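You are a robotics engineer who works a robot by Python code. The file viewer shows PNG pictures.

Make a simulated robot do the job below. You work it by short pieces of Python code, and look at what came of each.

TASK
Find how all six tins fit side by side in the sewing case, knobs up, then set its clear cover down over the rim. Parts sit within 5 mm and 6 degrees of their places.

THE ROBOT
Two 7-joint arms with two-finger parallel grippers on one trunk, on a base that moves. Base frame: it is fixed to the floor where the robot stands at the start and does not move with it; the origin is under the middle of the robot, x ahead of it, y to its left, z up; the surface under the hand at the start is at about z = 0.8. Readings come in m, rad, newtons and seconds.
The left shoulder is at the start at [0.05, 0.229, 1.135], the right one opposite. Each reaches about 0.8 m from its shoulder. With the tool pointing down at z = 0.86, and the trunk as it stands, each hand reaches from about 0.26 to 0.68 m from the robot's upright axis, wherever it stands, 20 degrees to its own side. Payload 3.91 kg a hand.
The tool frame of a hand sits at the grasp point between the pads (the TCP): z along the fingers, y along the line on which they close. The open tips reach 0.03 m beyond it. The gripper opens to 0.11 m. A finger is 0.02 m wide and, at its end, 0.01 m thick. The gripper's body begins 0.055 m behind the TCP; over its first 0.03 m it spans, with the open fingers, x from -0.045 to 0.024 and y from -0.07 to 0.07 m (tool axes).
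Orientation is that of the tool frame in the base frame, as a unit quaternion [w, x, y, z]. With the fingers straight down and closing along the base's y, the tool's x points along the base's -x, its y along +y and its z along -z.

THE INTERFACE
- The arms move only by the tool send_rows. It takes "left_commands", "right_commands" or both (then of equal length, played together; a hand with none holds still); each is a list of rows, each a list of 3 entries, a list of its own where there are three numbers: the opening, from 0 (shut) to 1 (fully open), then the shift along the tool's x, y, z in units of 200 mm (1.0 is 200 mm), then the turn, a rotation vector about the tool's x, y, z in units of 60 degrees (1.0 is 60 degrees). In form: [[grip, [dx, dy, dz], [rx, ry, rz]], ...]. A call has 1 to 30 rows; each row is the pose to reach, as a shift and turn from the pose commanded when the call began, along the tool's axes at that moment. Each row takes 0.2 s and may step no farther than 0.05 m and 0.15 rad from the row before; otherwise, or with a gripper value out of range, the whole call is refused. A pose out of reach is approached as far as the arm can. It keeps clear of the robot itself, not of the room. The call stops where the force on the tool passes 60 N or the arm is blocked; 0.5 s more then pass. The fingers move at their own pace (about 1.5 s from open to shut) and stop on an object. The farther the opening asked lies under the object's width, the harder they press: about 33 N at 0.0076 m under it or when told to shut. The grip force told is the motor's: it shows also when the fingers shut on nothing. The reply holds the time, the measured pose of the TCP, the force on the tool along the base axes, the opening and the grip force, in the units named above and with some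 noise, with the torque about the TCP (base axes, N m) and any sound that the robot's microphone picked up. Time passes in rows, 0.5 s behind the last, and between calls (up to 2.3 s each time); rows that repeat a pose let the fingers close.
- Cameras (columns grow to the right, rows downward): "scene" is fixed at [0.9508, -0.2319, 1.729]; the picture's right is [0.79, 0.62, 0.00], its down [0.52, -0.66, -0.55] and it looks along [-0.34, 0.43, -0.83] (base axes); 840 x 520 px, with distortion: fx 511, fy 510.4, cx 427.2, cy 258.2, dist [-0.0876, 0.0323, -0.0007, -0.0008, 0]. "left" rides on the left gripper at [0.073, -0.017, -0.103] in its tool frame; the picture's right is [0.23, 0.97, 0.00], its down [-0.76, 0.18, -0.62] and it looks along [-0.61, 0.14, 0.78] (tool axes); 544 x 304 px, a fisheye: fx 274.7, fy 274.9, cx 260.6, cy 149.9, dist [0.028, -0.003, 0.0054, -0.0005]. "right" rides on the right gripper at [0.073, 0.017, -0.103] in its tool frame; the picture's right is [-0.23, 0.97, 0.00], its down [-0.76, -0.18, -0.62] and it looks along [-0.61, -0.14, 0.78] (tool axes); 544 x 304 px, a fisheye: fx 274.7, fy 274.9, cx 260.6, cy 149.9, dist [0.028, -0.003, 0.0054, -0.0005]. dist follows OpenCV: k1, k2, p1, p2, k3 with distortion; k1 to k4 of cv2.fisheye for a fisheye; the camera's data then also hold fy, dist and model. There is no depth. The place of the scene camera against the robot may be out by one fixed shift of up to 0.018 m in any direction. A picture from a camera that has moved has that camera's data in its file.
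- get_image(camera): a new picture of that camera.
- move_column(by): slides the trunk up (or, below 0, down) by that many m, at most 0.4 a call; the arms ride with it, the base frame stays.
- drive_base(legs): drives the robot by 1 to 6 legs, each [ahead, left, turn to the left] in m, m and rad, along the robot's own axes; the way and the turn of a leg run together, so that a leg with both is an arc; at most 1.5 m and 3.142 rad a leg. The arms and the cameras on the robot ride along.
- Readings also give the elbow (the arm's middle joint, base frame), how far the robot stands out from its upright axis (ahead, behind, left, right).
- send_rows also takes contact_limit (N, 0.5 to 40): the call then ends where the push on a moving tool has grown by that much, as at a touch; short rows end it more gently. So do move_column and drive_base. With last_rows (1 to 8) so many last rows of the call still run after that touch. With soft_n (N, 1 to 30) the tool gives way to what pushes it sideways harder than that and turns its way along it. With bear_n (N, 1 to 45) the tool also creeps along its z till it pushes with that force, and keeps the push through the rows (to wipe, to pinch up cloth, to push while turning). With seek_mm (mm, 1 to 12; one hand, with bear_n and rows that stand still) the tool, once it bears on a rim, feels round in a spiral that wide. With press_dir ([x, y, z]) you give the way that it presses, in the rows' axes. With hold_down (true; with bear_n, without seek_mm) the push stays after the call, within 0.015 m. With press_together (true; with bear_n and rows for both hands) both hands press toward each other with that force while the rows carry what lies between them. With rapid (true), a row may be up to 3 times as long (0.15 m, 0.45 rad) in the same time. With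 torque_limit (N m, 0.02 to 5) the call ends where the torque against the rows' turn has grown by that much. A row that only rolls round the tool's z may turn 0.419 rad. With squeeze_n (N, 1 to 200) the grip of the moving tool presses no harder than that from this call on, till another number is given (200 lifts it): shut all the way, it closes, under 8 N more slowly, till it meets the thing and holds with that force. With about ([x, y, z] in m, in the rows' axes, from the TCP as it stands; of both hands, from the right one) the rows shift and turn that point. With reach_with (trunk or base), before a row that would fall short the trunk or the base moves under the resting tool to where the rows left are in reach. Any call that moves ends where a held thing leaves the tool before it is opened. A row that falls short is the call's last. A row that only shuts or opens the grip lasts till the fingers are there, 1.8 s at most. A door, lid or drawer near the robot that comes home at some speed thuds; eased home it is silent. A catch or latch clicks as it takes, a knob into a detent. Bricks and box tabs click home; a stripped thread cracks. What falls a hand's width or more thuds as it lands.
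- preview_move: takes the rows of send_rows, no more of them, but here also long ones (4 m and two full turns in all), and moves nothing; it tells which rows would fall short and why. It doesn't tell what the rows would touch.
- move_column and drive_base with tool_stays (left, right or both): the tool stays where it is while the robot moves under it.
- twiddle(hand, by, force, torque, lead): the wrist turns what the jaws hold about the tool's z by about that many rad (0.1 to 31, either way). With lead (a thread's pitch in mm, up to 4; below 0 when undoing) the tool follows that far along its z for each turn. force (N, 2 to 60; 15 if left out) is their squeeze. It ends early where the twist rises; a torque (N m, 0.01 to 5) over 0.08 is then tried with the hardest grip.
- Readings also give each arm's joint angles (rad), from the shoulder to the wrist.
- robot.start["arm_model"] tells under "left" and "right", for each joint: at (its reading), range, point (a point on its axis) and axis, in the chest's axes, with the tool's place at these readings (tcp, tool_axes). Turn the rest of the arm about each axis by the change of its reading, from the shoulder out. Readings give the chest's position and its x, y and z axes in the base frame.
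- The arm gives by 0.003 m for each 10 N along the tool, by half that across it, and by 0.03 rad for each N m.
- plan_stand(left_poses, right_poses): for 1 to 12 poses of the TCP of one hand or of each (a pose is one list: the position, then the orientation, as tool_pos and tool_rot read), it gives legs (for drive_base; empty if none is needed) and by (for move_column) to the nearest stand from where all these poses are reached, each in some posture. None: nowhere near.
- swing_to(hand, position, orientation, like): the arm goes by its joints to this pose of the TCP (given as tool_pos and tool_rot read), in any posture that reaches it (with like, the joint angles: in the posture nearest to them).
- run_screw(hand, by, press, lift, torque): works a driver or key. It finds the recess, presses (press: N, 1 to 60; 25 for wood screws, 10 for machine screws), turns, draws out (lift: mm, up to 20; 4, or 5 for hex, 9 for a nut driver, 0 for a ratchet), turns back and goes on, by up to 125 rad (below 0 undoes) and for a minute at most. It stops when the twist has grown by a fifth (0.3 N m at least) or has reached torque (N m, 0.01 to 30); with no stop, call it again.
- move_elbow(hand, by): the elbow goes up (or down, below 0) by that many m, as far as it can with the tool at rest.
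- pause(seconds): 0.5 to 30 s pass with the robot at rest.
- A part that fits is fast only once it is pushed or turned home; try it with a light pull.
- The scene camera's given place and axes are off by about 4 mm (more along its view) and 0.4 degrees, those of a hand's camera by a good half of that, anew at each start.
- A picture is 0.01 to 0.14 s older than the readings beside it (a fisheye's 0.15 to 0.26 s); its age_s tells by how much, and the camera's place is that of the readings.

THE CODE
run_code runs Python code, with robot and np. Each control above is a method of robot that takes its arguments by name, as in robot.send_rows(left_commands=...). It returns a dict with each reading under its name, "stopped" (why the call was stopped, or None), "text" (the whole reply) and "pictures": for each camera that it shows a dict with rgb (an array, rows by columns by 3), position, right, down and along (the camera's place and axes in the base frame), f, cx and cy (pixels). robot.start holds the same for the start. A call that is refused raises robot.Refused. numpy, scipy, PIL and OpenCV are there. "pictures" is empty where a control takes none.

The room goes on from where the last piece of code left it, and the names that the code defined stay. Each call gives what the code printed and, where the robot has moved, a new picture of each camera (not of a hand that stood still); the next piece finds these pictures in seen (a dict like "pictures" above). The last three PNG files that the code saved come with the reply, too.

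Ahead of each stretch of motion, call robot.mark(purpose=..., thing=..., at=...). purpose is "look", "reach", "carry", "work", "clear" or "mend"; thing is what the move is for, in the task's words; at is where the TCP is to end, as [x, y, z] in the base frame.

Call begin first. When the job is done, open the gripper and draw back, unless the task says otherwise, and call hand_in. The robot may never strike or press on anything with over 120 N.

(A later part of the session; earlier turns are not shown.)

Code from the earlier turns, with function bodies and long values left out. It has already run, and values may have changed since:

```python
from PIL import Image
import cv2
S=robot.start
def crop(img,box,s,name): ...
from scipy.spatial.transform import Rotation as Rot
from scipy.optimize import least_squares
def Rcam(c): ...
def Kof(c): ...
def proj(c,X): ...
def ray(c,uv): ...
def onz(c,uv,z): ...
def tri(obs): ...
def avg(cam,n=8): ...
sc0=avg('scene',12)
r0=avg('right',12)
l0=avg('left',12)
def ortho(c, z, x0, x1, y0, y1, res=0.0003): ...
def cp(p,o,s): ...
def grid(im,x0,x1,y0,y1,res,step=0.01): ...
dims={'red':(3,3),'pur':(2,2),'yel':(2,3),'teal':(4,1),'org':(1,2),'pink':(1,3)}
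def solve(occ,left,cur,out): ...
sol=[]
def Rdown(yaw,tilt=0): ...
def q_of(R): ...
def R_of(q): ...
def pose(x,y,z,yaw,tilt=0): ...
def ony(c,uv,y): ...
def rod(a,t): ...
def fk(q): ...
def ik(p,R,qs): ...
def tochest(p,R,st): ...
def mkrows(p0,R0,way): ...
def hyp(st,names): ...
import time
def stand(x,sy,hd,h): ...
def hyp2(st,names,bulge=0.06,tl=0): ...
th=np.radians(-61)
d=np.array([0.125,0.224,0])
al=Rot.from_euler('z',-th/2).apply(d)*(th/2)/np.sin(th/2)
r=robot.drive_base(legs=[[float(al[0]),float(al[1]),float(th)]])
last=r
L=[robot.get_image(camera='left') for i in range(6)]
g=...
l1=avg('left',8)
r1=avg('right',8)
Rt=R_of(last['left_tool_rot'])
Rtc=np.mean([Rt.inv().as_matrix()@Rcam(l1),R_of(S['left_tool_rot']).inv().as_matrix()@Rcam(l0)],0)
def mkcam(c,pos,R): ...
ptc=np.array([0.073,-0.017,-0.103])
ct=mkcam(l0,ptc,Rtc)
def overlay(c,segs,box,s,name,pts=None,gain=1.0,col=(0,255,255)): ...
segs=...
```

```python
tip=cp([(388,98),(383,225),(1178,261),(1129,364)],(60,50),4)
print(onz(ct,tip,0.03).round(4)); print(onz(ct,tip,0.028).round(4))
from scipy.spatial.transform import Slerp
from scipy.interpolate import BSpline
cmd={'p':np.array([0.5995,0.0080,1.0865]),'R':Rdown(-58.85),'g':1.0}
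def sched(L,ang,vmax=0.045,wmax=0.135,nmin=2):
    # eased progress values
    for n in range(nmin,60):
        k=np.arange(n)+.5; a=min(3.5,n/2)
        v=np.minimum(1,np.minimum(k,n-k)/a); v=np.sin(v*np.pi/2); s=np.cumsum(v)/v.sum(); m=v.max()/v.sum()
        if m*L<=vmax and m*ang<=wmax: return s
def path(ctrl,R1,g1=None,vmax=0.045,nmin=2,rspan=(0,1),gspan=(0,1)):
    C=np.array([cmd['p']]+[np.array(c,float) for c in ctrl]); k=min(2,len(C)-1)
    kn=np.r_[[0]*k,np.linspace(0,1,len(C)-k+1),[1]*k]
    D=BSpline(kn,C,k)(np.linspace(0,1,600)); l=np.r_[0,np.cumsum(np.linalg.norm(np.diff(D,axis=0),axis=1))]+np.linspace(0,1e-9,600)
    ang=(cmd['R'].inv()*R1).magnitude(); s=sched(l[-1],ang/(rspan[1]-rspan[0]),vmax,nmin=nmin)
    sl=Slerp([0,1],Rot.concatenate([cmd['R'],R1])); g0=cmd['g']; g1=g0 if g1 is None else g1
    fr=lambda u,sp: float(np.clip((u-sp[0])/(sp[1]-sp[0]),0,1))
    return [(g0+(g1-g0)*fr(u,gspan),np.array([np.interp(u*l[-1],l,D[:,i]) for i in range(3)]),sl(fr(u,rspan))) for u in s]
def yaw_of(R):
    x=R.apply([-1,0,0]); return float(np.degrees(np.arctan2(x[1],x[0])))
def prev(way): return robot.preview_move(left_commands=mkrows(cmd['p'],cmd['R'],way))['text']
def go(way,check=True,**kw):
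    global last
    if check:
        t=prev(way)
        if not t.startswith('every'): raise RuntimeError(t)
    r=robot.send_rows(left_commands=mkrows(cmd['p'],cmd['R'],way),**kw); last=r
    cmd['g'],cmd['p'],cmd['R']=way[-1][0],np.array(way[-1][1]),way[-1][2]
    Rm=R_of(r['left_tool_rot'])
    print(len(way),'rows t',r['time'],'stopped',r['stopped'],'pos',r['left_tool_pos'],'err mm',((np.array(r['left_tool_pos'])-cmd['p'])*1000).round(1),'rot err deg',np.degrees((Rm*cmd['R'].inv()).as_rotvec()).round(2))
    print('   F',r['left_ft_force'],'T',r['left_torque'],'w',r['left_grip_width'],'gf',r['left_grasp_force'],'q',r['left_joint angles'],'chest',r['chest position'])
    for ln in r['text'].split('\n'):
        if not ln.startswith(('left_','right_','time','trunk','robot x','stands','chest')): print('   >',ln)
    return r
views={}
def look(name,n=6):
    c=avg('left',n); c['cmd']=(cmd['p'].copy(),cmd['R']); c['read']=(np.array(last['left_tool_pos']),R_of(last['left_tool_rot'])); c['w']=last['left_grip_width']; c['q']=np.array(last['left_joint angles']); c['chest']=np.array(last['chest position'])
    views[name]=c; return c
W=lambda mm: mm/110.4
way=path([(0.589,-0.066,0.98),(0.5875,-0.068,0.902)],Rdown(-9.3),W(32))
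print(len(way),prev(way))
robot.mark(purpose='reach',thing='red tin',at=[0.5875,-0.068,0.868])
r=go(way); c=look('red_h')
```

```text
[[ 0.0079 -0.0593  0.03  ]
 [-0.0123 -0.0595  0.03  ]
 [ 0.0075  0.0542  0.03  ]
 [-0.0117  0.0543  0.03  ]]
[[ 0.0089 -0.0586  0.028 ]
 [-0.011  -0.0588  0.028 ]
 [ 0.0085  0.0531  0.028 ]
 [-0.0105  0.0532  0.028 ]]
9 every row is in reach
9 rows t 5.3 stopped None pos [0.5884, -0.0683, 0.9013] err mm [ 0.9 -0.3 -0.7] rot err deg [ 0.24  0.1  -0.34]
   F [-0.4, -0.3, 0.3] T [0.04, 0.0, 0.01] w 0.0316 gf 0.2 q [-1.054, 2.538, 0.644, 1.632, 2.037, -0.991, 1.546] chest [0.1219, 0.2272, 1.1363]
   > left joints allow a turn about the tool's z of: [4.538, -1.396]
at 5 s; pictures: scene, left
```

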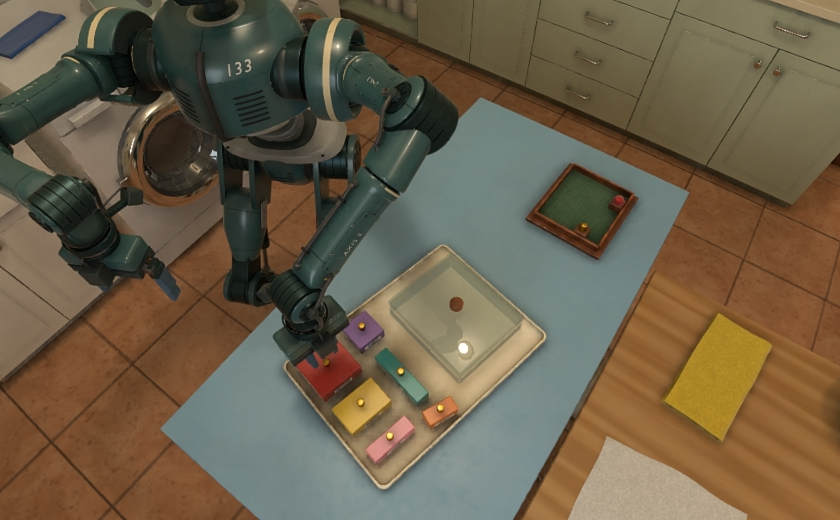

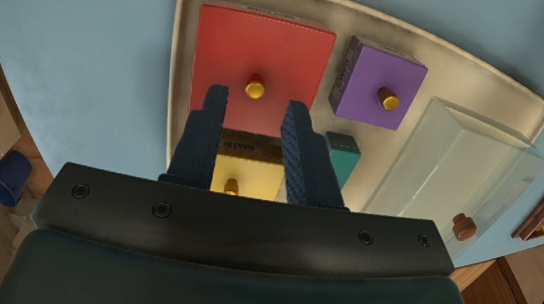

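```python
from scipy.ndimage import map_coordinates, gaussian_filter1d
def handmask(c):
    m=np.zeros(c['rgb'].shape[:2],np.uint8)
    if c['model']!='fisheye': return m
    w=c.get('w',0.1104)/2+0.0005
    cc=mkcam(l0,ptc+[0.001,0.0027,0.002],Rtc)
    body=np.array([(0,205),(20,185),(45,150),(66,158),(160,178),(260,196),(360,209),(436,217),(462,262),(475,304),(0,304)],float)
    if c.get('hand')=='right':
        M=np.diag([1,-1,1.]); cc=mkcam(l0,M@ptc,M@Rtc@np.diag([-1,1,1.])); body[:,0]=526-body[:,0]; body[:,1]-=13; body=np.r_[body[:-1],[[50,304],[544,304]]]
    cv2.fillPoly(m,[body.astype(np.int32)],1)
    for sg in(-1,1):
        for (za,zb,t) in [(.03,0,.010),(0.004,-.06,.017)]:
            X=[(x,sg*(w+y),z) for x in(-.0105,.0105) for y in(0,t) for z in(za,zb)]
            cv2.fillConvexPoly(m,cv2.convexHull(np.round(proj(cc,X)).astype(np.int32)),1)
    return cv2.dilate(m,np.ones((7,7),np.uint8))
def samp(img,uv):
    return np.stack([map_coordinates(img[...,k],[uv[...,1],uv[...,0]],order=3,mode='nearest',prefilter=False) for k in range(3)],-1)
from scipy.ndimage import spline_filter
def prep(c):
    if 'sp' not in c:
        c['sp']=np.stack([spline_filter(c['rgb'][...,k].astype(float),3) for k in range(3)],-1); c['mask']=handmask(c)
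def findedge(c,cam,a,b,rng,thr=6,trim=0.08,step=2.0,pol=0):
    prep(c); a=np.array(a);b=np.array(b)
    if min((a-cam['position'])@cam['along'],(b-cam['position'])@cam['along'])<0.01: return np.zeros(0),np.zeros((0,2)),np.zeros((0,2))
    e=proj(cam,[a,b]); n=int(np.clip(np.linalg.norm(e[1]-e[0])/step,3,60)); t=np.linspace(trim,1-trim,n)
    X=a+(b-a)*t[:,None]; u=proj(cam,X); d=proj(cam,X+(b-a)*1e-3)-u; d/=np.linalg.norm(d,axis=1)[:,None]; nr=np.c_[-d[:,1],d[:,0]]
    H,Wd=c['mask'].shape; ok=(u[:,0]>3)&(u[:,0]<Wd-4)&(u[:,1]>3)&(u[:,1]<H-4)
    ok[ok]=c['mask'][np.round(u[ok,1]).astype(int),np.round(u[ok,0]).astype(int)]==0
    t,u,nr=t[ok],u[ok],nr[ok]
    if len(t)==0: return t,u,nr
    s=np.arange(-rng-1.5,rng+1.51,0.1); I=samp(c['sp'],u[:,None,:]+nr[:,None,:]*s[None,:,None])
    dI=gaussian_filter1d(I,4,axis=1,order=1)*10; G=np.linalg.norm(dI,axis=2)
    if pol: G=G*(np.sign(dI.sum(2))==pol)
    G=G[:,15:-15]; s=s[15:-15]
    k=G.argmax(1); ok=(k>0)&(k<len(s)-1)&(G.max(1)>thr)
    return t[ok],(u+nr*s[k][:,None])[ok],nr[ok]
def rect(x,y,yaw,lx,ly,z):
    c,s=np.cos(np.radians(yaw)),np.sin(np.radians(yaw))
    P=[np.array([x+c*a*lx/2-s*b*ly/2,y+s*a*lx/2+c*b*ly/2,z]) for a,b in[(-1,-1),(-1,1),(1,1),(1,-1)]]
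    return [(P[i],P[(i+1)%4]) for i in range(4)]   # near, left, far, right
l0['w']=l1['w']=.1104; r0['hand']=r1['hand']='right'
views.update(l0=l0,l1=l1,r0=r0,r1=r1,sc0=sc0)
PR={}; V={}
def par(n,m,s):
    PR[n]=(np.atleast_1d(np.array(m,float)),np.atleast_1d(np.array(s,float))); V[n]=PR[n][0].copy()
par('m_left',[0]*6,[.002]*3+[.004]*3); par('m_right',[0]*6,[.002]*3+[.004]*3); par('m_scene',[0]*6,[.01]*3+[.007]*3)
par('f_left',0,.004);par('f_right',0,.004);par('f_scene',0,.004)
par('cell',.0303,.001); par('gap',.003,.001); par('ztop',.835,.005)
T0={'red':(.5875,-.068,-9.3),'pur':(.589,.026,-8.5),'yel':(.687,-.085,-9),'teal':(.705,.002,-9.3),'org':(.8024,-.007,-20),'pink':(.765,-.0985,-9.3)}
for k in T0: par(k,T0[k],[.01,.01,5])
def camof(n,V):
    c=views[n]; kind='scene' if c['model']!='fisheye' else c.get('hand','left')
    m=V['m_'+kind]; R=Rcam(c); p=c['position']+R@m[:3]; R=R@Rot.from_rotvec(m[3:]).as_matrix()
    if 'v_'+n in V:
        v=V['v_'+n]; p=p+v[:3]; R=Rot.from_rotvec(v[3:]).as_matrix()@R
    d=mkcam(c,p,R); f=1+V['f_'+kind][0]; d['f']=c['f']*f; d['fy']=c['fy']*f; return d
def toolcam(c,V=V):
    m=V['m_left']; d=mkcam(c,ptc+Rtc@m[:3],Rtc@Rot.from_rotvec(m[3:]).as_matrix()); f=1+V['f_left'][0]; d['f']=c['f']*f; d['fy']=c['fy']*f; return d
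def addview(n): par('v_'+n,[0]*6,[.0007]*3+[.001]*3)
for n in ('l0','l1','r0','r1','red_h'): addview(n)
MODEL={}
def size(k,V): return [d*V['cell'][0]-V['gap'][0] for d in dims[k]]
for k in T0: MODEL[k]=(lambda V,k=k: rect(*V[k],*size(k,V),V['ztop'][0]))
OBS={}
def measure(n,mods,rng,idx=None,**kw):
    cam=camof(n,V)
    for m in mods:
        for i,(a,b) in enumerate(MODEL[m](V)):
            if idx is not None and i not in idx: continue
            t,u,nr=findedge(views[n],cam,a,b,rng,**kw)
            if len(t)>=3: OBS[(n,m,i)]=(t,u,nr)
            else: OBS.pop((n,m,i),None)
def resid(V,keys):
    cams={};mods={};out={}
    for (n,m,i) in keys:
        t,u,nr=OBS[(n,m,i)]
        if n not in cams: cams[n]=camof(n,V)
        if m not in mods: mods[m]=MODEL[m](V)
        a,b=mods[m][i]; out[(n,m,i)]=((proj(cams[n],a+(b-a)*t[:,None])-u)*nr).sum(1)
    return out
EXTRA=[]
def fit(free=None,keys=None,extra=True):
    free=free or list(V); keys=keys if keys is not None else list(OBS)
    sg=np.concatenate([PR[n][1] for n in free]); mu=np.concatenate([PR[n][0] for n in free]); ix=np.cumsum([0]+[len(V[n]) for n in free])
    def un(x):
        y=mu+x*sg; U=dict(V); U.update({n:y[ix[j]:ix[j+1]] for j,n in enumerate(free)}); return U
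    def f(x):
        U=un(x); R=resid(U,keys); o=[x]
        for k,r in R.items():
            r=r/0.4; o.append(np.sign(r)*np.sqrt(np.log1p(r*r))*np.sqrt(min(1,8/len(r))))
        if extra: o+=[e(U) for e in EXTRA]
        return np.concatenate(o)
    r=least_squares(f,(np.concatenate([V[n] for n in free])-mu)/sg,diff_step=None,max_nfev=15)
    V.update(un(r.x)); sd=np.sqrt(np.diag(np.linalg.inv(r.jac.T@r.jac)))*sg
    return {n:sd[ix[j]:ix[j+1]] for j,n in enumerate(free)}
V['m_left'][:3]=Rtc.T@[0.001,0.0027,0.002]
t0=time.time()
for rng in (3,1.5,1.2):
    for n,mods in [('sc0',list(T0)),('l0',['red','pur','yel']),('r0',['red','pur','yel','teal']),('l1',list(T0)),('r1',['red','yel','pink']),('red_h',['red','pur','yel'])]: measure(n,mods,min(rng,1.5) if n=='sc0' else rng)
    sd=fit()
for n in V: print(n,V[n].round(4),sd[n].round(4))
print(time.time()-t0, toolcam(l0)['position'])
def show(n,mods,box,s,name,gain=1.2):
    overlay(camof(n,V),sum([MODEL[m](V) for m in mods],[]),box,s,name,pts=[p for k,o in OBS.items() if k[0]==n for p in o[1]],gain=gain)
show('red_h',list(T0),(160,0,460,210),4,'a.png'); show('l1',list(T0),(150,0,400,180),5,'b.png')
```

```text
m_left [0.0014 0.0005 0.0007 0.0004 0.0017 0.0004] [0.0009 0.0012 0.0014 0.0019 0.0018 0.0018]
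m_right [-0.0019  0.0023  0.0011  0.004   0.0009  0.0012] [0.001  0.0013 0.0014 0.0024 0.0022 0.002 ]
m_scene [-0.0034  0.0001  0.0065 -0.0041  0.0021 -0.0041] [0.0041 0.0042 0.0041 0.0042 0.0039 0.0028]
f_left [-0.0017] [0.0022]
f_right [0.0022] [0.0028]
f_scene [0.0012] [0.0037]
cell [0.0298] [0.0001]
gap [0.0018] [0.0002]
ztop [0.8342] [0.0016]
red [ 0.5899 -0.0695 -9.3346] [0.0009 0.0008 0.1738]
pur [ 0.5912  0.0241 -9.3106] [0.0009 0.0008 0.2319]
yel [ 0.6884 -0.0869 -9.477 ] [0.0011 0.001  0.2395]
teal [ 7.0670e-01  1.2000e-03 -8.8856e+00] [0.0011 0.001  0.2655]
org [ 8.02900e-01 -7.80000e-03 -2.06052e+01] [0.0013 0.0011 0.6431]
pink [ 0.7652 -0.0992 -9.3897] [0.0012 0.0011 0.366 ]
v_l0 [-0.      0.0001 -0.     -0.      0.0001 -0.0002] [0.0006 0.0006 0.0006 0.0009 0.0009 0.0009]
v_l1 [-0.0001 -0.0002  0.0001 -0.0004 -0.0002  0.0006] [0.0006 0.0006 0.0006 0.0009 0.0009 0.0009]
v_r0 [ 0.0003 -0.0001 -0.0003  0.0001 -0.0001  0.0004] [0.0006 0.0006 0.0006 0.001  0.001  0.0009]
v_r1 [-0.0002 -0.      0.0003  0.0003  0.0001 -0.0004] [0.0006 0.0006 0.0006 0.001  0.0009 0.0009]
v_red_h [-0.      0.0003 -0.0001  0.0002  0.0004 -0.0003] [0.0006 0.0006 0.0006 0.0009 0.0009 0.0009]
12.379233121871948 [ 0.07253776 -0.01540737 -0.10274856]
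at 5 s; pictures: a.png, b.png
```

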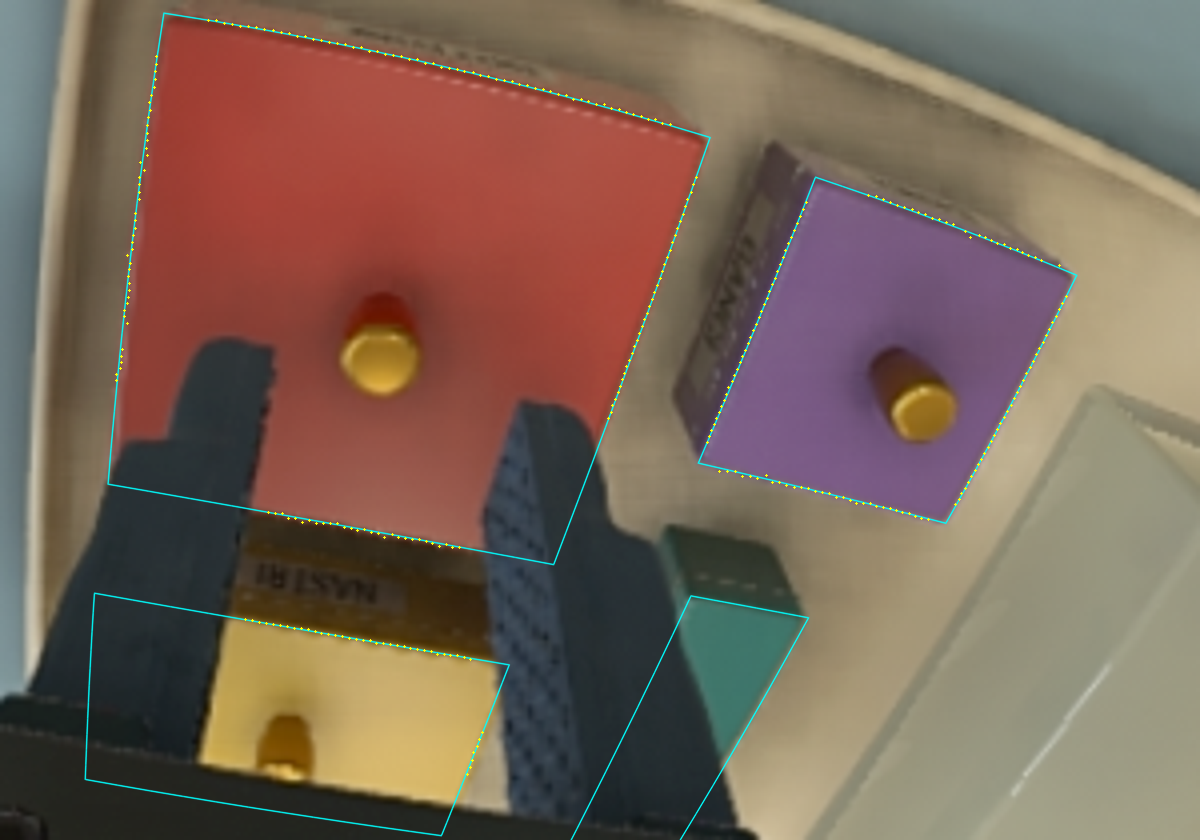

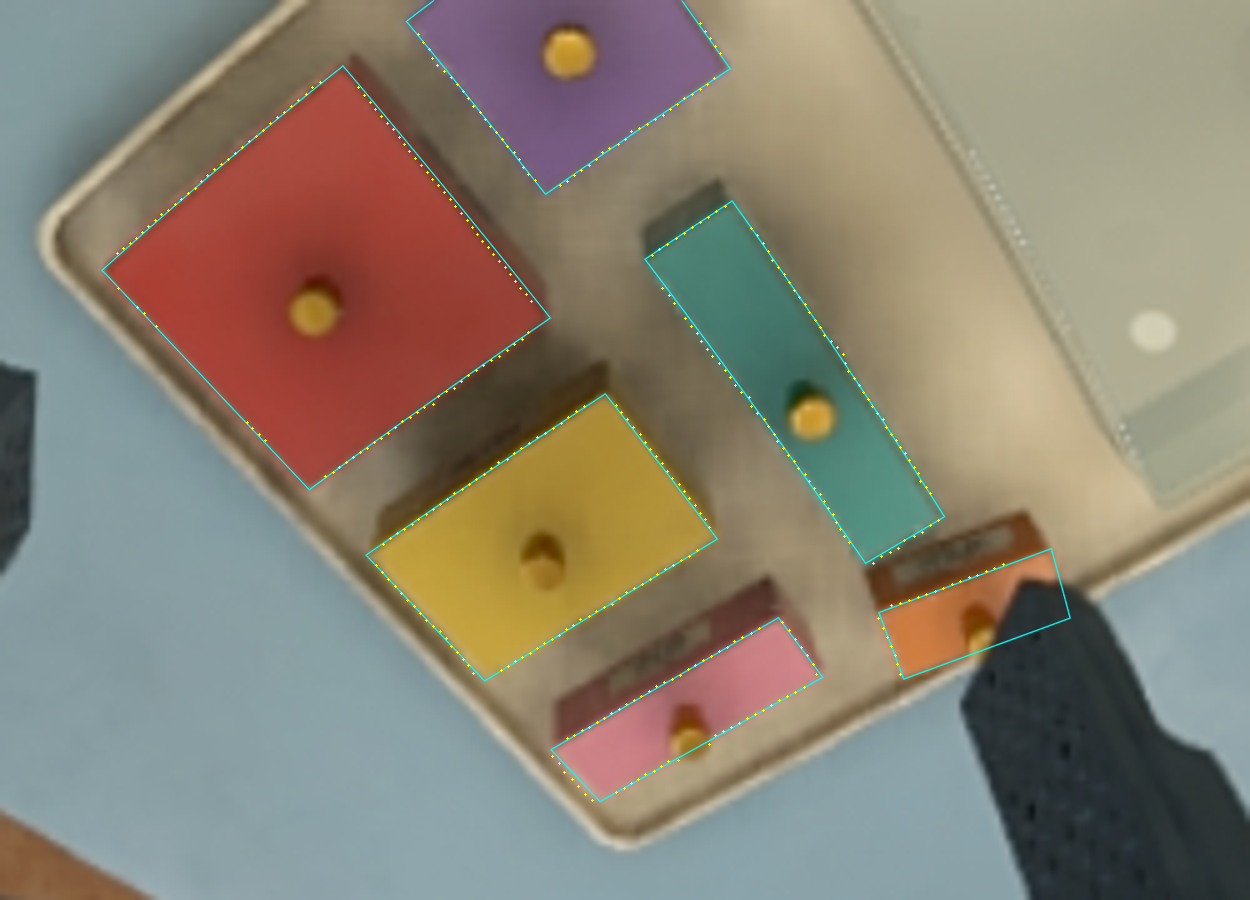

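```python
tip2=cp([(275,347),(522,401),(483,521)],(160,0),4)
par('tipg',[.0098,.0003,.0295],[.0005,.0007,.001])
def ex_tips(V):
    c=toolcam(l0,V); a,e,z=V['tipg']; w=.0552+e; w2=.0158+e
    X=[(a,-w,z),(-a,-w,z),(a,w,z),(-a,w,z),(a,-w2,z),(a,w2,z),(-a,w2,z)]
    return ((proj(c,X)-np.r_[tip,tip2])/0.5).ravel()
EXTRA[:]=[ex_tips]
par('knob',[.0055,.018],[.001,.003])
def circ(x,y,z,r,n=10):
    a=np.linspace(0,2*np.pi,n+1); r=r*(1+np.pi**2/3/n**2); P=np.c_[x+r*np.cos(a),y+r*np.sin(a),np.full(n+1,z)]
    return [(P[i],P[i+1]) for i in range(n)]
KN=[('red_h','red',cp((381,360),(160,0),4)),('red_h','pur',cp((923,411),(160,0),4)),('l1','red',cp((314,312),(150,0),5)),('l1','pur',cp((569,54),(150,0),5)),('l1','teal',cp((812,418),(150,0),5)),
('l0','red',cp((207,433),(0,30),7)),('l0','pur',cp((506,483),(0,30),7)),('r0','red',cp((362,453),(195,45),6)),('r0','pur',cp((802,374),(195,45),6))]
def ex_kn(V):
    return np.concatenate([(proj(camof(n,V),[*V[k][:2],V['ztop'][0]+V['knob'][1]])[0]-u)/0.3 for n,k,u in KN])
EXTRA.append(ex_kn)
OBS.pop(('red_h','red',0)); OBS.pop(('red_h','pur',0))
sd=fit()
for n in V:
    if not n.startswith('v_'): print(n,V[n].round(4),sd[n].round(4))
print(toolcam(l0)['position'],ex_tips(V).round(1),ex_kn(V).round(1))
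def toolpose(n,V=V):
    c=camof(n,V); t=toolcam(views[n],V); R=Rcam(c)@Rcam(t).T
    return c['position']-R@t['position'],Rot.from_matrix(R)
p,R=toolpose('red_h'); print(p,yaw_of(R),R.apply([0,0,1]))
print('knob top in tool',R.inv().apply(np.r_[V['red'][:2],V['ztop'][0]+V['knob'][1]]-p))
for k in T0: MODEL[k+'_k']=(lambda V,k=k: circ(*V[k][:2],V['ztop'][0]+V['knob'][1],V['knob'][0])+circ(*V[k][:2],V['ztop'][0],V['knob'][0])+rect(*V[k],*size(k,V),V['ztop'][0]-0.028))
show('red_h',list(T0)+[k+'_k' for k in T0],(180,0,440,210),5,'a.png')
overlay(views['red_h'],[],(290,10,440,150),8,'b.png',gain=1.4)
```

```text
m_left [ 0.0027 -0.0012 -0.0003 -0.0016  0.0013 -0.001 ] [0.0003 0.0006 0.0009 0.0018 0.0017 0.0013]
m_right [-0.0016  0.0013  0.0016  0.0033  0.0014  0.0003] [0.0009 0.0011 0.0013 0.0024 0.0021 0.0018]
m_scene [-0.0032  0.0002  0.0071 -0.0035  0.0019 -0.0056] [0.004  0.0041 0.004  0.0042 0.0039 0.0025]
f_left [0.0006] [0.0022]
f_right [0.0017] [0.0027]
f_scene [0.0013] [0.0037]
cell [0.0299] [0.0001]
gap [0.0019] [0.0002]
ztop [0.8333] [0.0012]
red [ 0.5898 -0.0688 -9.2771] [0.0006 0.0006 0.1705]
pur [ 0.5909  0.025  -9.1584] [0.0006 0.0005 0.2307]
yel [ 0.6883 -0.086  -9.3813] [0.0008 0.0006 0.2285]
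teal [ 7.064e-01  2.200e-03 -8.842e+00] [0.0008 0.0006 0.2552]
org [ 8.02800e-01 -6.60000e-03 -2.05183e+01] [0.0011 0.0007 0.6413]
pink [ 0.7652 -0.0982 -9.2862] [0.001  0.0007 0.3579]
tipg [0.0099 0.0011 0.0291] [0.0001 0.0002 0.0008]
knob [0.0055 0.0162] [0.001  0.0002]
[ 0.07474109 -0.0146603  -0.10247149] [-0.2  0.2  0.4 -0.1  1.  -0.2 -0.4  1.7  0.   0.8 -0.2 -0.7 -0.1 -1.9] [ 0.4 -0.1  0.5  0.2 -0.5 -0.6  0.3 -0.7  1.3 -0.4  0.   0.2 -1.2  0.7
  2.3 -1.3 -0.1 -0.3]
[ 0.58903651 -0.06837539  0.90406539] -9.516245278813724 [-8.15555240e-04  5.45128618e-03 -9.99984809e-01]
knob top in tool [-0.00090159 -0.00055324  0.05454785]
at 5 s; pictures: a.png, b.png
```

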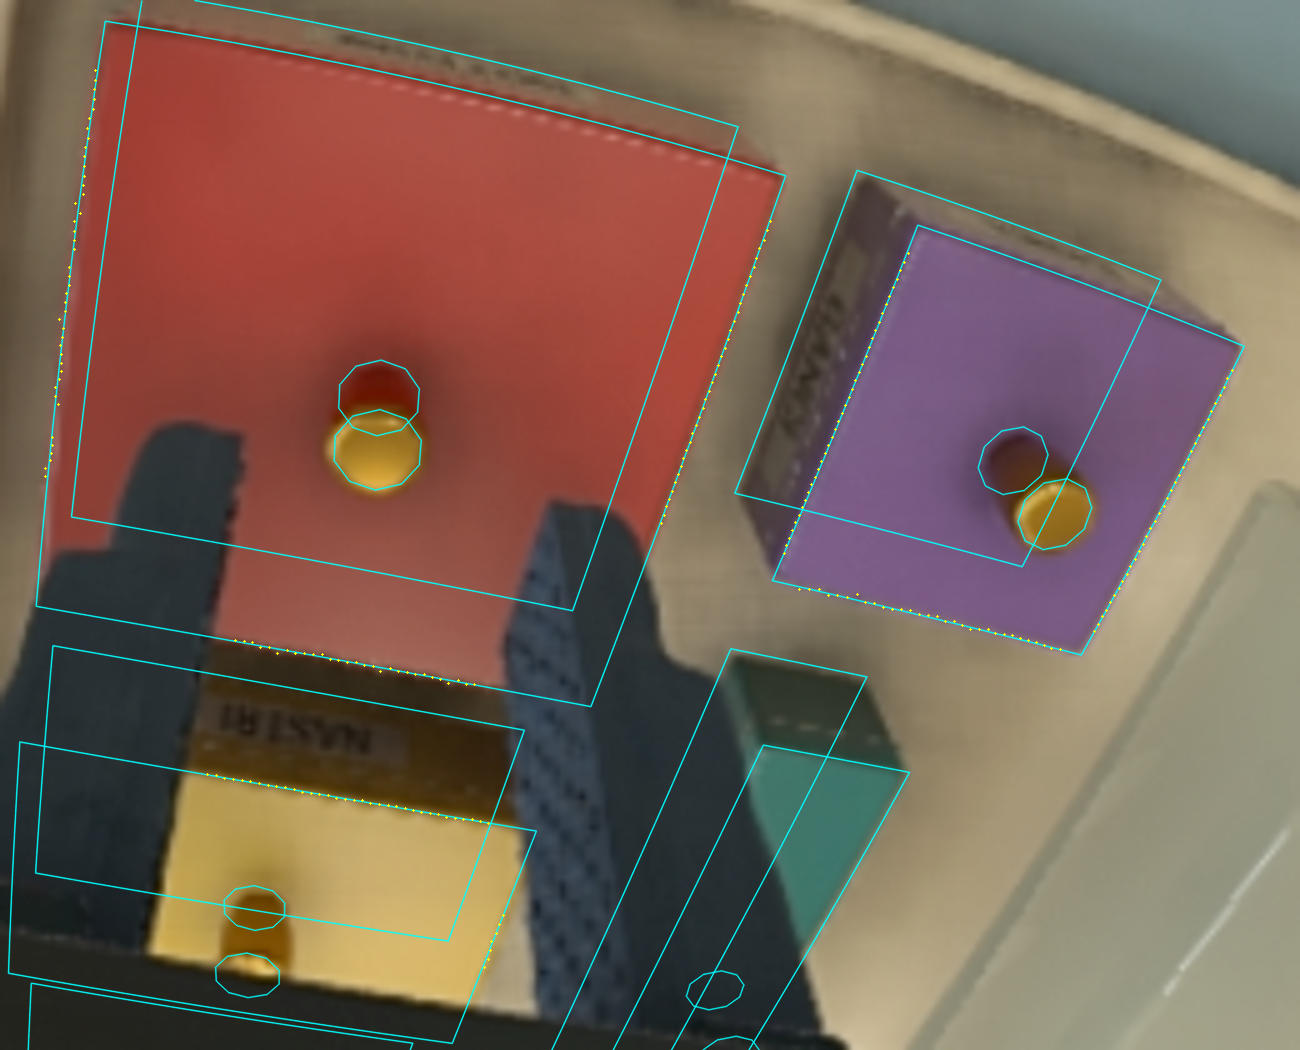

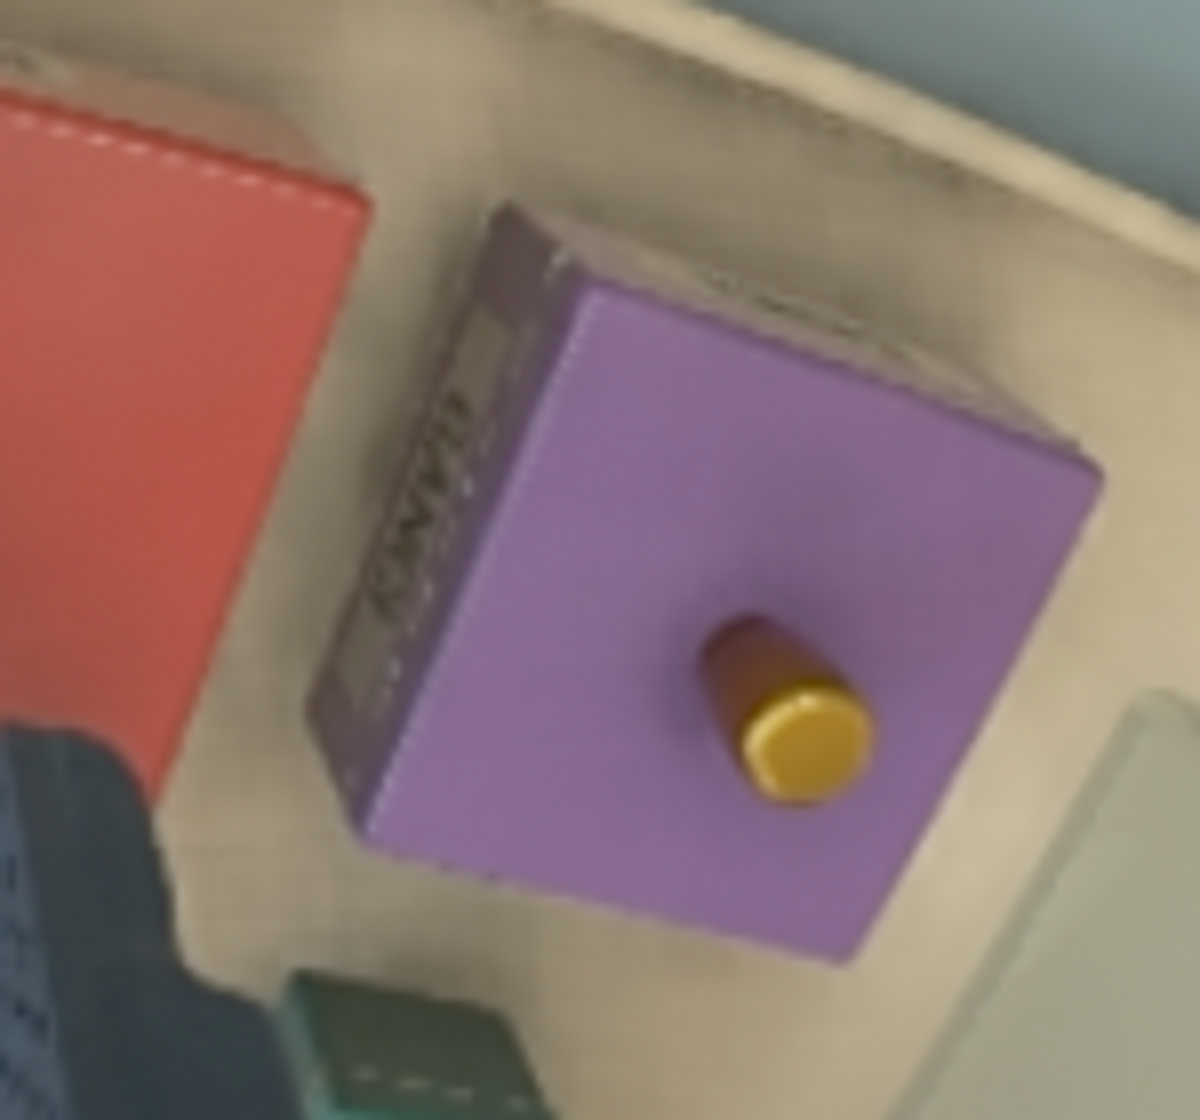

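```python
tgt=cmd['p']+[0.0008,-0.0006,-0.037]
way=path([tgt],cmd['R'],W(22),nmin=3); way.append((0.0,way[-1][1],way[-1][2]))
robot.mark(purpose='reach',thing='red tin',at=tgt.tolist())
r=go(way); c=look('red_g')
```

```text
4 rows t 6.8 stopped None pos [0.5868, -0.068, 0.8659] err mm [-1.5  0.6  0.9] rot err deg [-0.13 -0.22 -0.22]
   F [-0.3, -0.5, -0.2] T [-0.04, -0.01, -0.02] w 0.0116 gf 33.3 q [-1.129, 2.559, 0.618, 1.625, 1.99, -0.902, 1.578] chest [0.1218, 0.2272, 1.1363]
   > left joints allow a turn about the tool's z of: [4.538, -1.396]
at 7 s; pictures: scene, left
```

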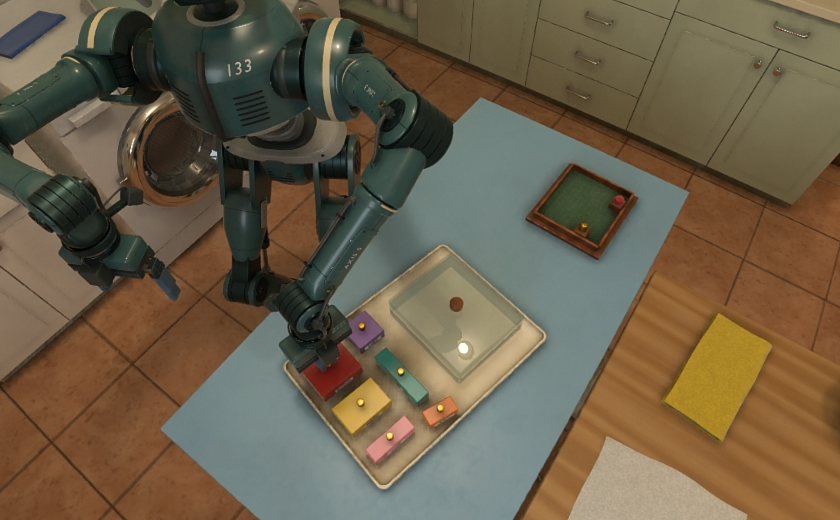

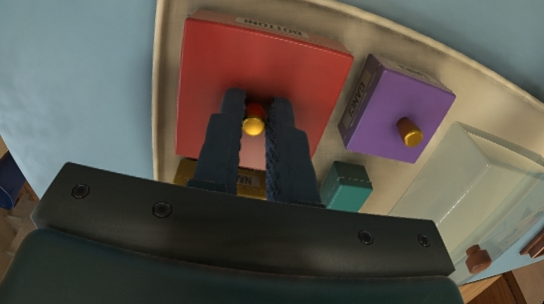

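```python
addview('red_g')
measure('red_g',['pur'],3,idx=[1,2,3]); KN.append(('red_g','pur',np.array([413.,137.])))
overlay(views['red_g'],[],(170,0,470,210),4,'c.png',gain=1.3)
KN.pop()
cs=camof('sc0',V); cl=camof('l0',V); cr=camof('r0',V); o=(510,150)
print('rim near-right',tri([(cs,cp((195,497),o,8)),(cl,cp((283,257),(290,160),10))]))
print('base near-right top',tri([(cs,cp((127,543),o,8)),(cl,cp((240,130),(290,160),10)),(cr,cp((448,203),(484,85),9))]))
print('rim far-right',tri([(cs,cp((712,788),o,8)),(cr,cp((312,803),(484,85),9))]))
print('thimble top',tri([(cs,cp((596,598),o,8)),(cr,cp((476,695),(484,85),9))]))
X=onz(cs,cp([(195,497),(507,103),(993,348),(712,788)],o,8),0.828); e=[X[(i+1)%4]-X[i] for i in range(4)]
print(X.round(4),X.mean(0).round(4),[round(np.linalg.norm(v)*1000,1) for v in e],[round(np.degrees(np.arctan2(v[1],v[0])),1) for v in e])
par('case',[*X.mean(0)[:2],1.3],[.01,.01,3]); par('clr',.002,.002); par('tw',.005,.002); par('zrim',.828,.006); par('zfl',.808,.004); par('lip',.010,.004)
def csz(V,e): return 5*V['cell'][0]+V['clr'][0]+2*e,6*V['cell'][0]+V['clr'][0]+2*e
MODEL['rim_i']=lambda V: rect(*V['case'],*csz(V,0),V['zrim'][0])
MODEL['rim_o']=lambda V: rect(*V['case'],*csz(V,V['tw'][0]),V['zrim'][0])
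MODEL['floor']=lambda V: rect(*V['case'],*csz(V,0),V['zfl'][0])
MODEL['plate']=lambda V: rect(*V['case'],*csz(V,V['tw'][0]+V['lip'][0]),V['zfl'][0])
show('sc0',['rim_i','rim_o','floor','plate'],(510,150,650,270),8,'a.png')
show('l0',['rim_i','rim_o','floor','plate'],(290,160,380,220),10,'b.png')
def cellxy(r,c,h=1,w=1,V=V,off=(0,0)):
    u=np.array([(2.5-r-h/2)*V['cell'][0]+off[0],(3-c-w/2)*V['cell'][0]+off[1],0])
    return V['case'][:2]+Rot.from_euler('z',V['case'][2],degrees=True).apply(u)[:2]
SOL=sol[0]
for k in SOL: print(k,cellxy(*SOL[k]))
```

```text
rim near-right (array([0.69714601, 0.47349923, 0.83185262]), [array([-0.2,  0.2]), array([0.3, 0.2])])
base near-right top (array([0.68540601, 0.46319925, 0.8106662 ]), [array([-0.2,  0.6]), array([0.2, 0.1]), array([0.5, 0. ])])
rim far-right (array([0.85768314, 0.48163218, 0.8264224 ]), [array([ 0. , -0.1]), array([-0.1,  0. ])])
thimble top (array([0.80585183, 0.49924273, 0.84835048]), [array([-0. ,  0.4]), array([ 0.3, -0. ])])
[[0.6961 0.4775 0.828 ]
 [0.6904 0.6673 0.828 ]
 [0.8501 0.6722 0.828 ]
 [0.8579 0.4802 0.828 ]] [0.7736 0.5743 0.828 ] [np.float64(189.9), np.float64(159.7), np.float64(192.2), np.float64(161.8)] [np.float64(91.7), np.float64(1.8), np.float64(-87.7), np.float64(-179.0)]
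pink [0.80179105 0.64962801]
teal [0.83402389 0.54579186]
pur [0.78787697 0.60449756]
org [0.8041628  0.54511422]
red [0.74477945 0.52882839]
yel [0.72781598 0.61807282]
at 7 s; pictures: c.png, a.png, b.png
```

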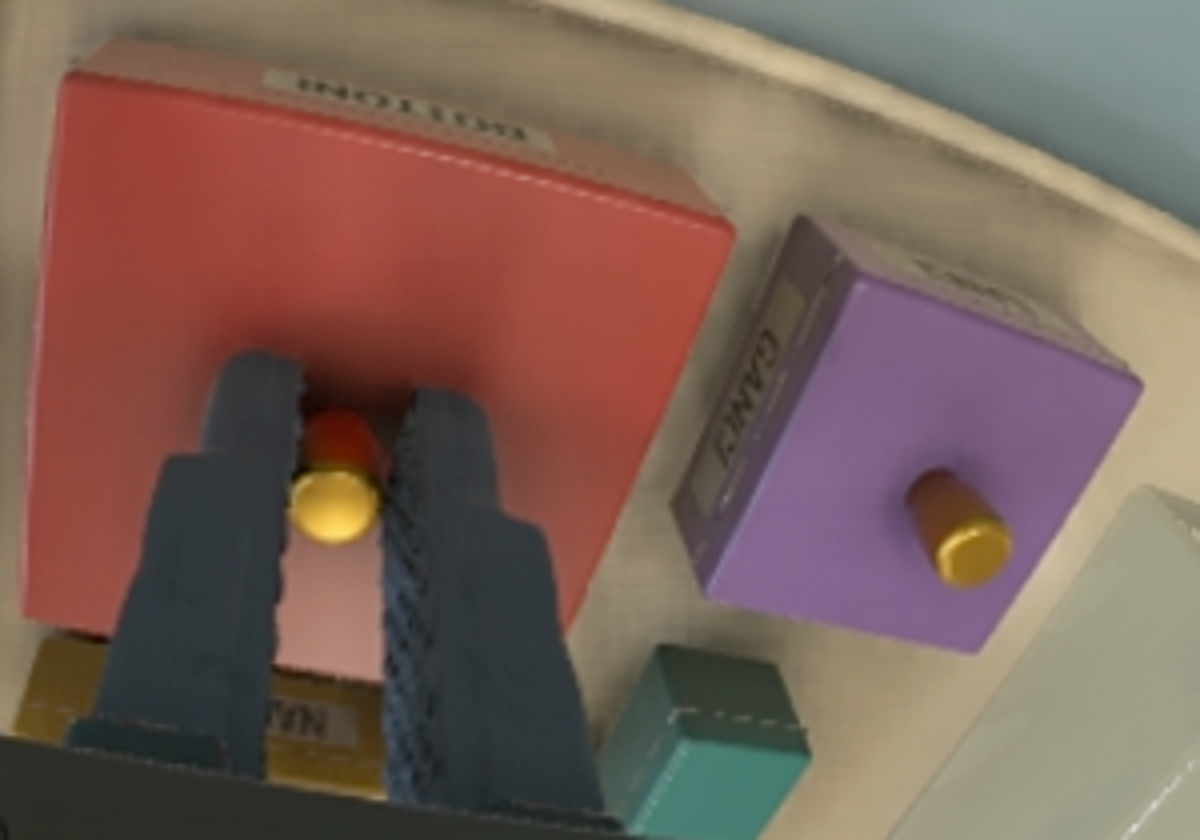

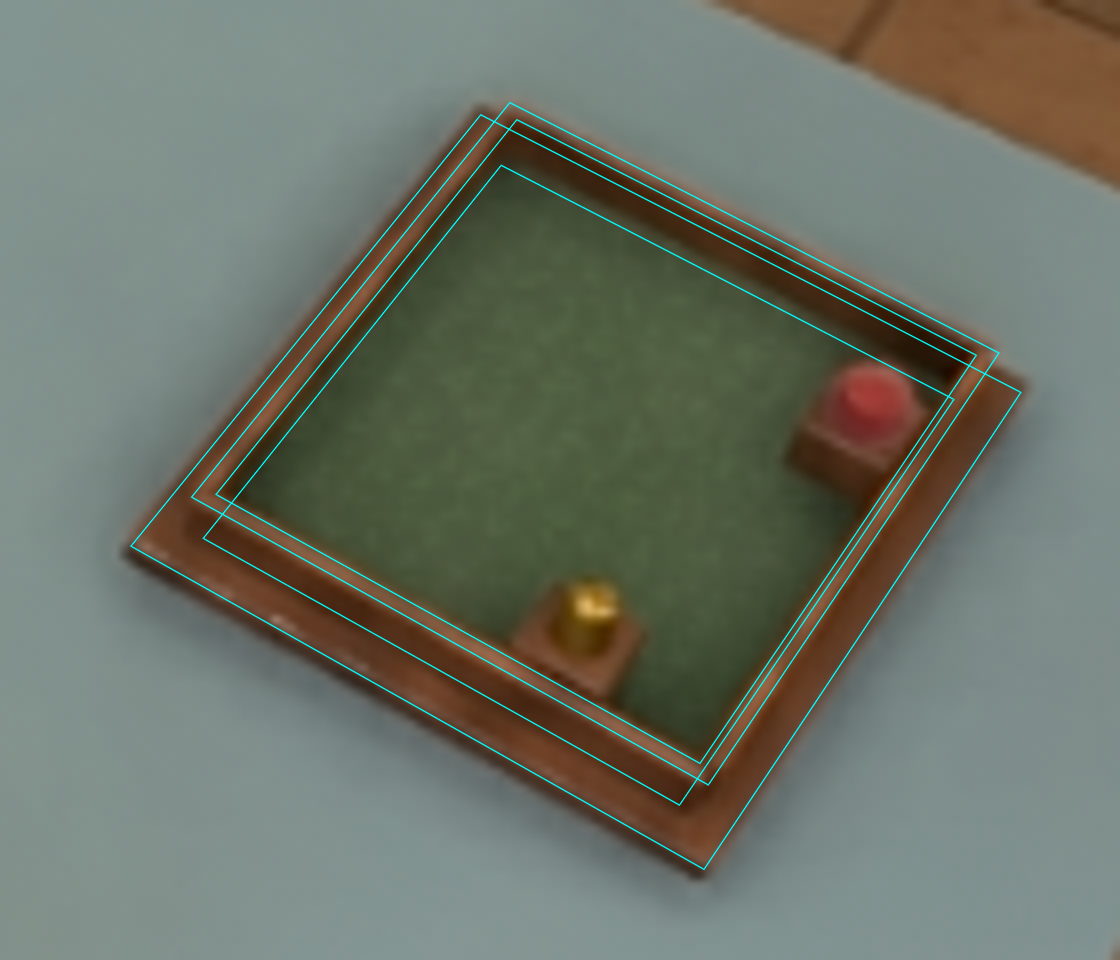

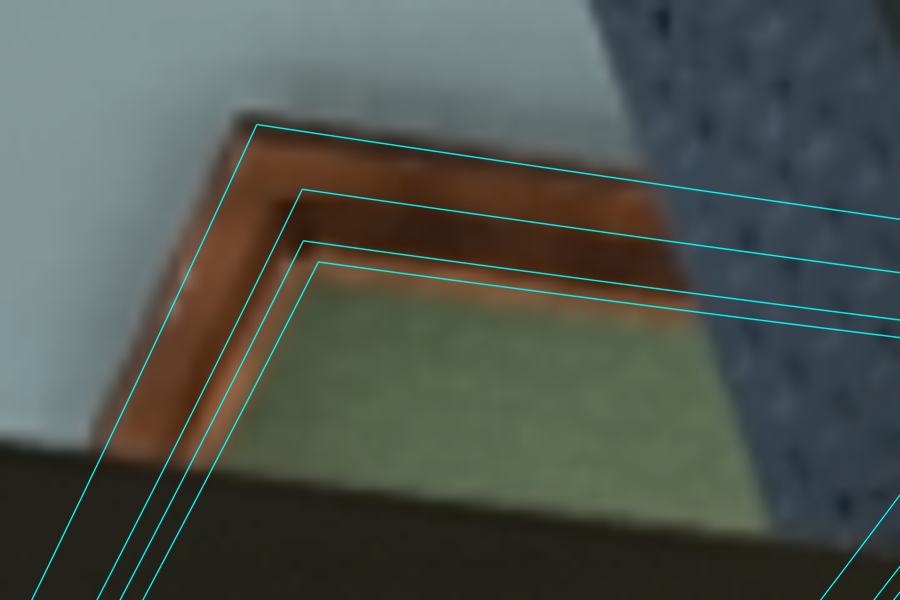

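```python
V['case'][:]=[0.7742,0.5712,1.7]; V['zrim'][:]=0.831; V['zfl'][:]=0.81
def arc(p1,zt=0.975,bulge=0.085):
    p0=cmd['p']; p1=np.array(p1,float)
    m=[p0+(p1-p0)*s for s in (0.3,0.7)]
    return [(p0[0],p0[1],zt)]+[(a[0]+bulge*0.75,a[1],zt) for a in m]+[(p1[0],p1[1],zt),p1]
way=path(arc((0.7453,0.526,0.92)),Rdown(1.7),rspan=(.1,.9))
robot.mark(purpose='carry',thing='red tin',at=[0.7453,0.526,0.868])
r=go(way); c=look('red_c1')
```

```text
19 rows t 11.1 stopped None pos [0.7451, 0.5261, 0.919] err mm [-0.2  0.1 -1. ] rot err deg [ 0.11  0.   -0.32]
   F [0.1, -0.1, -0.7] T [0.02, 0.01, -0.02] w 0.0115 gf 33.0 q [-1.007, 0.806, 1.48, 1.566, 1.169, -1.881, 0.239] chest [0.1219, 0.2273, 1.1359]
   > left joints allow a turn about the tool's z of: [3.142, -2.793]
at 11 s; pictures: scene, left
```

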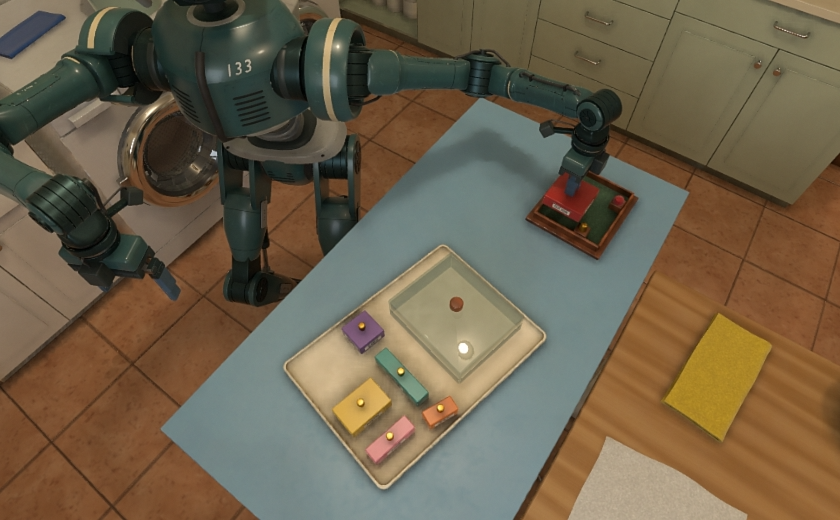

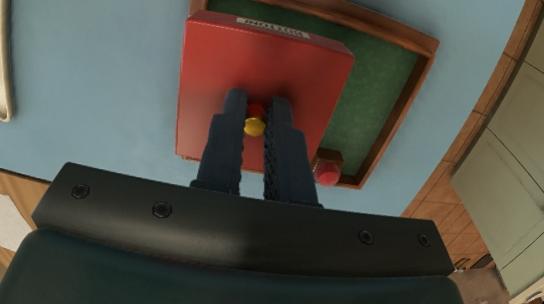

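```python
addview('red_c1')
show('red_c1',['rim_i','rim_o','floor','plate'],(165,0,450,200),5,'a.png',gain=1.7)
overlay(views['red_c1'],[],(165,0,450,200),5,'b.png',gain=1.7)
```

```text
at 11 s; pictures: a.png, b.png
```

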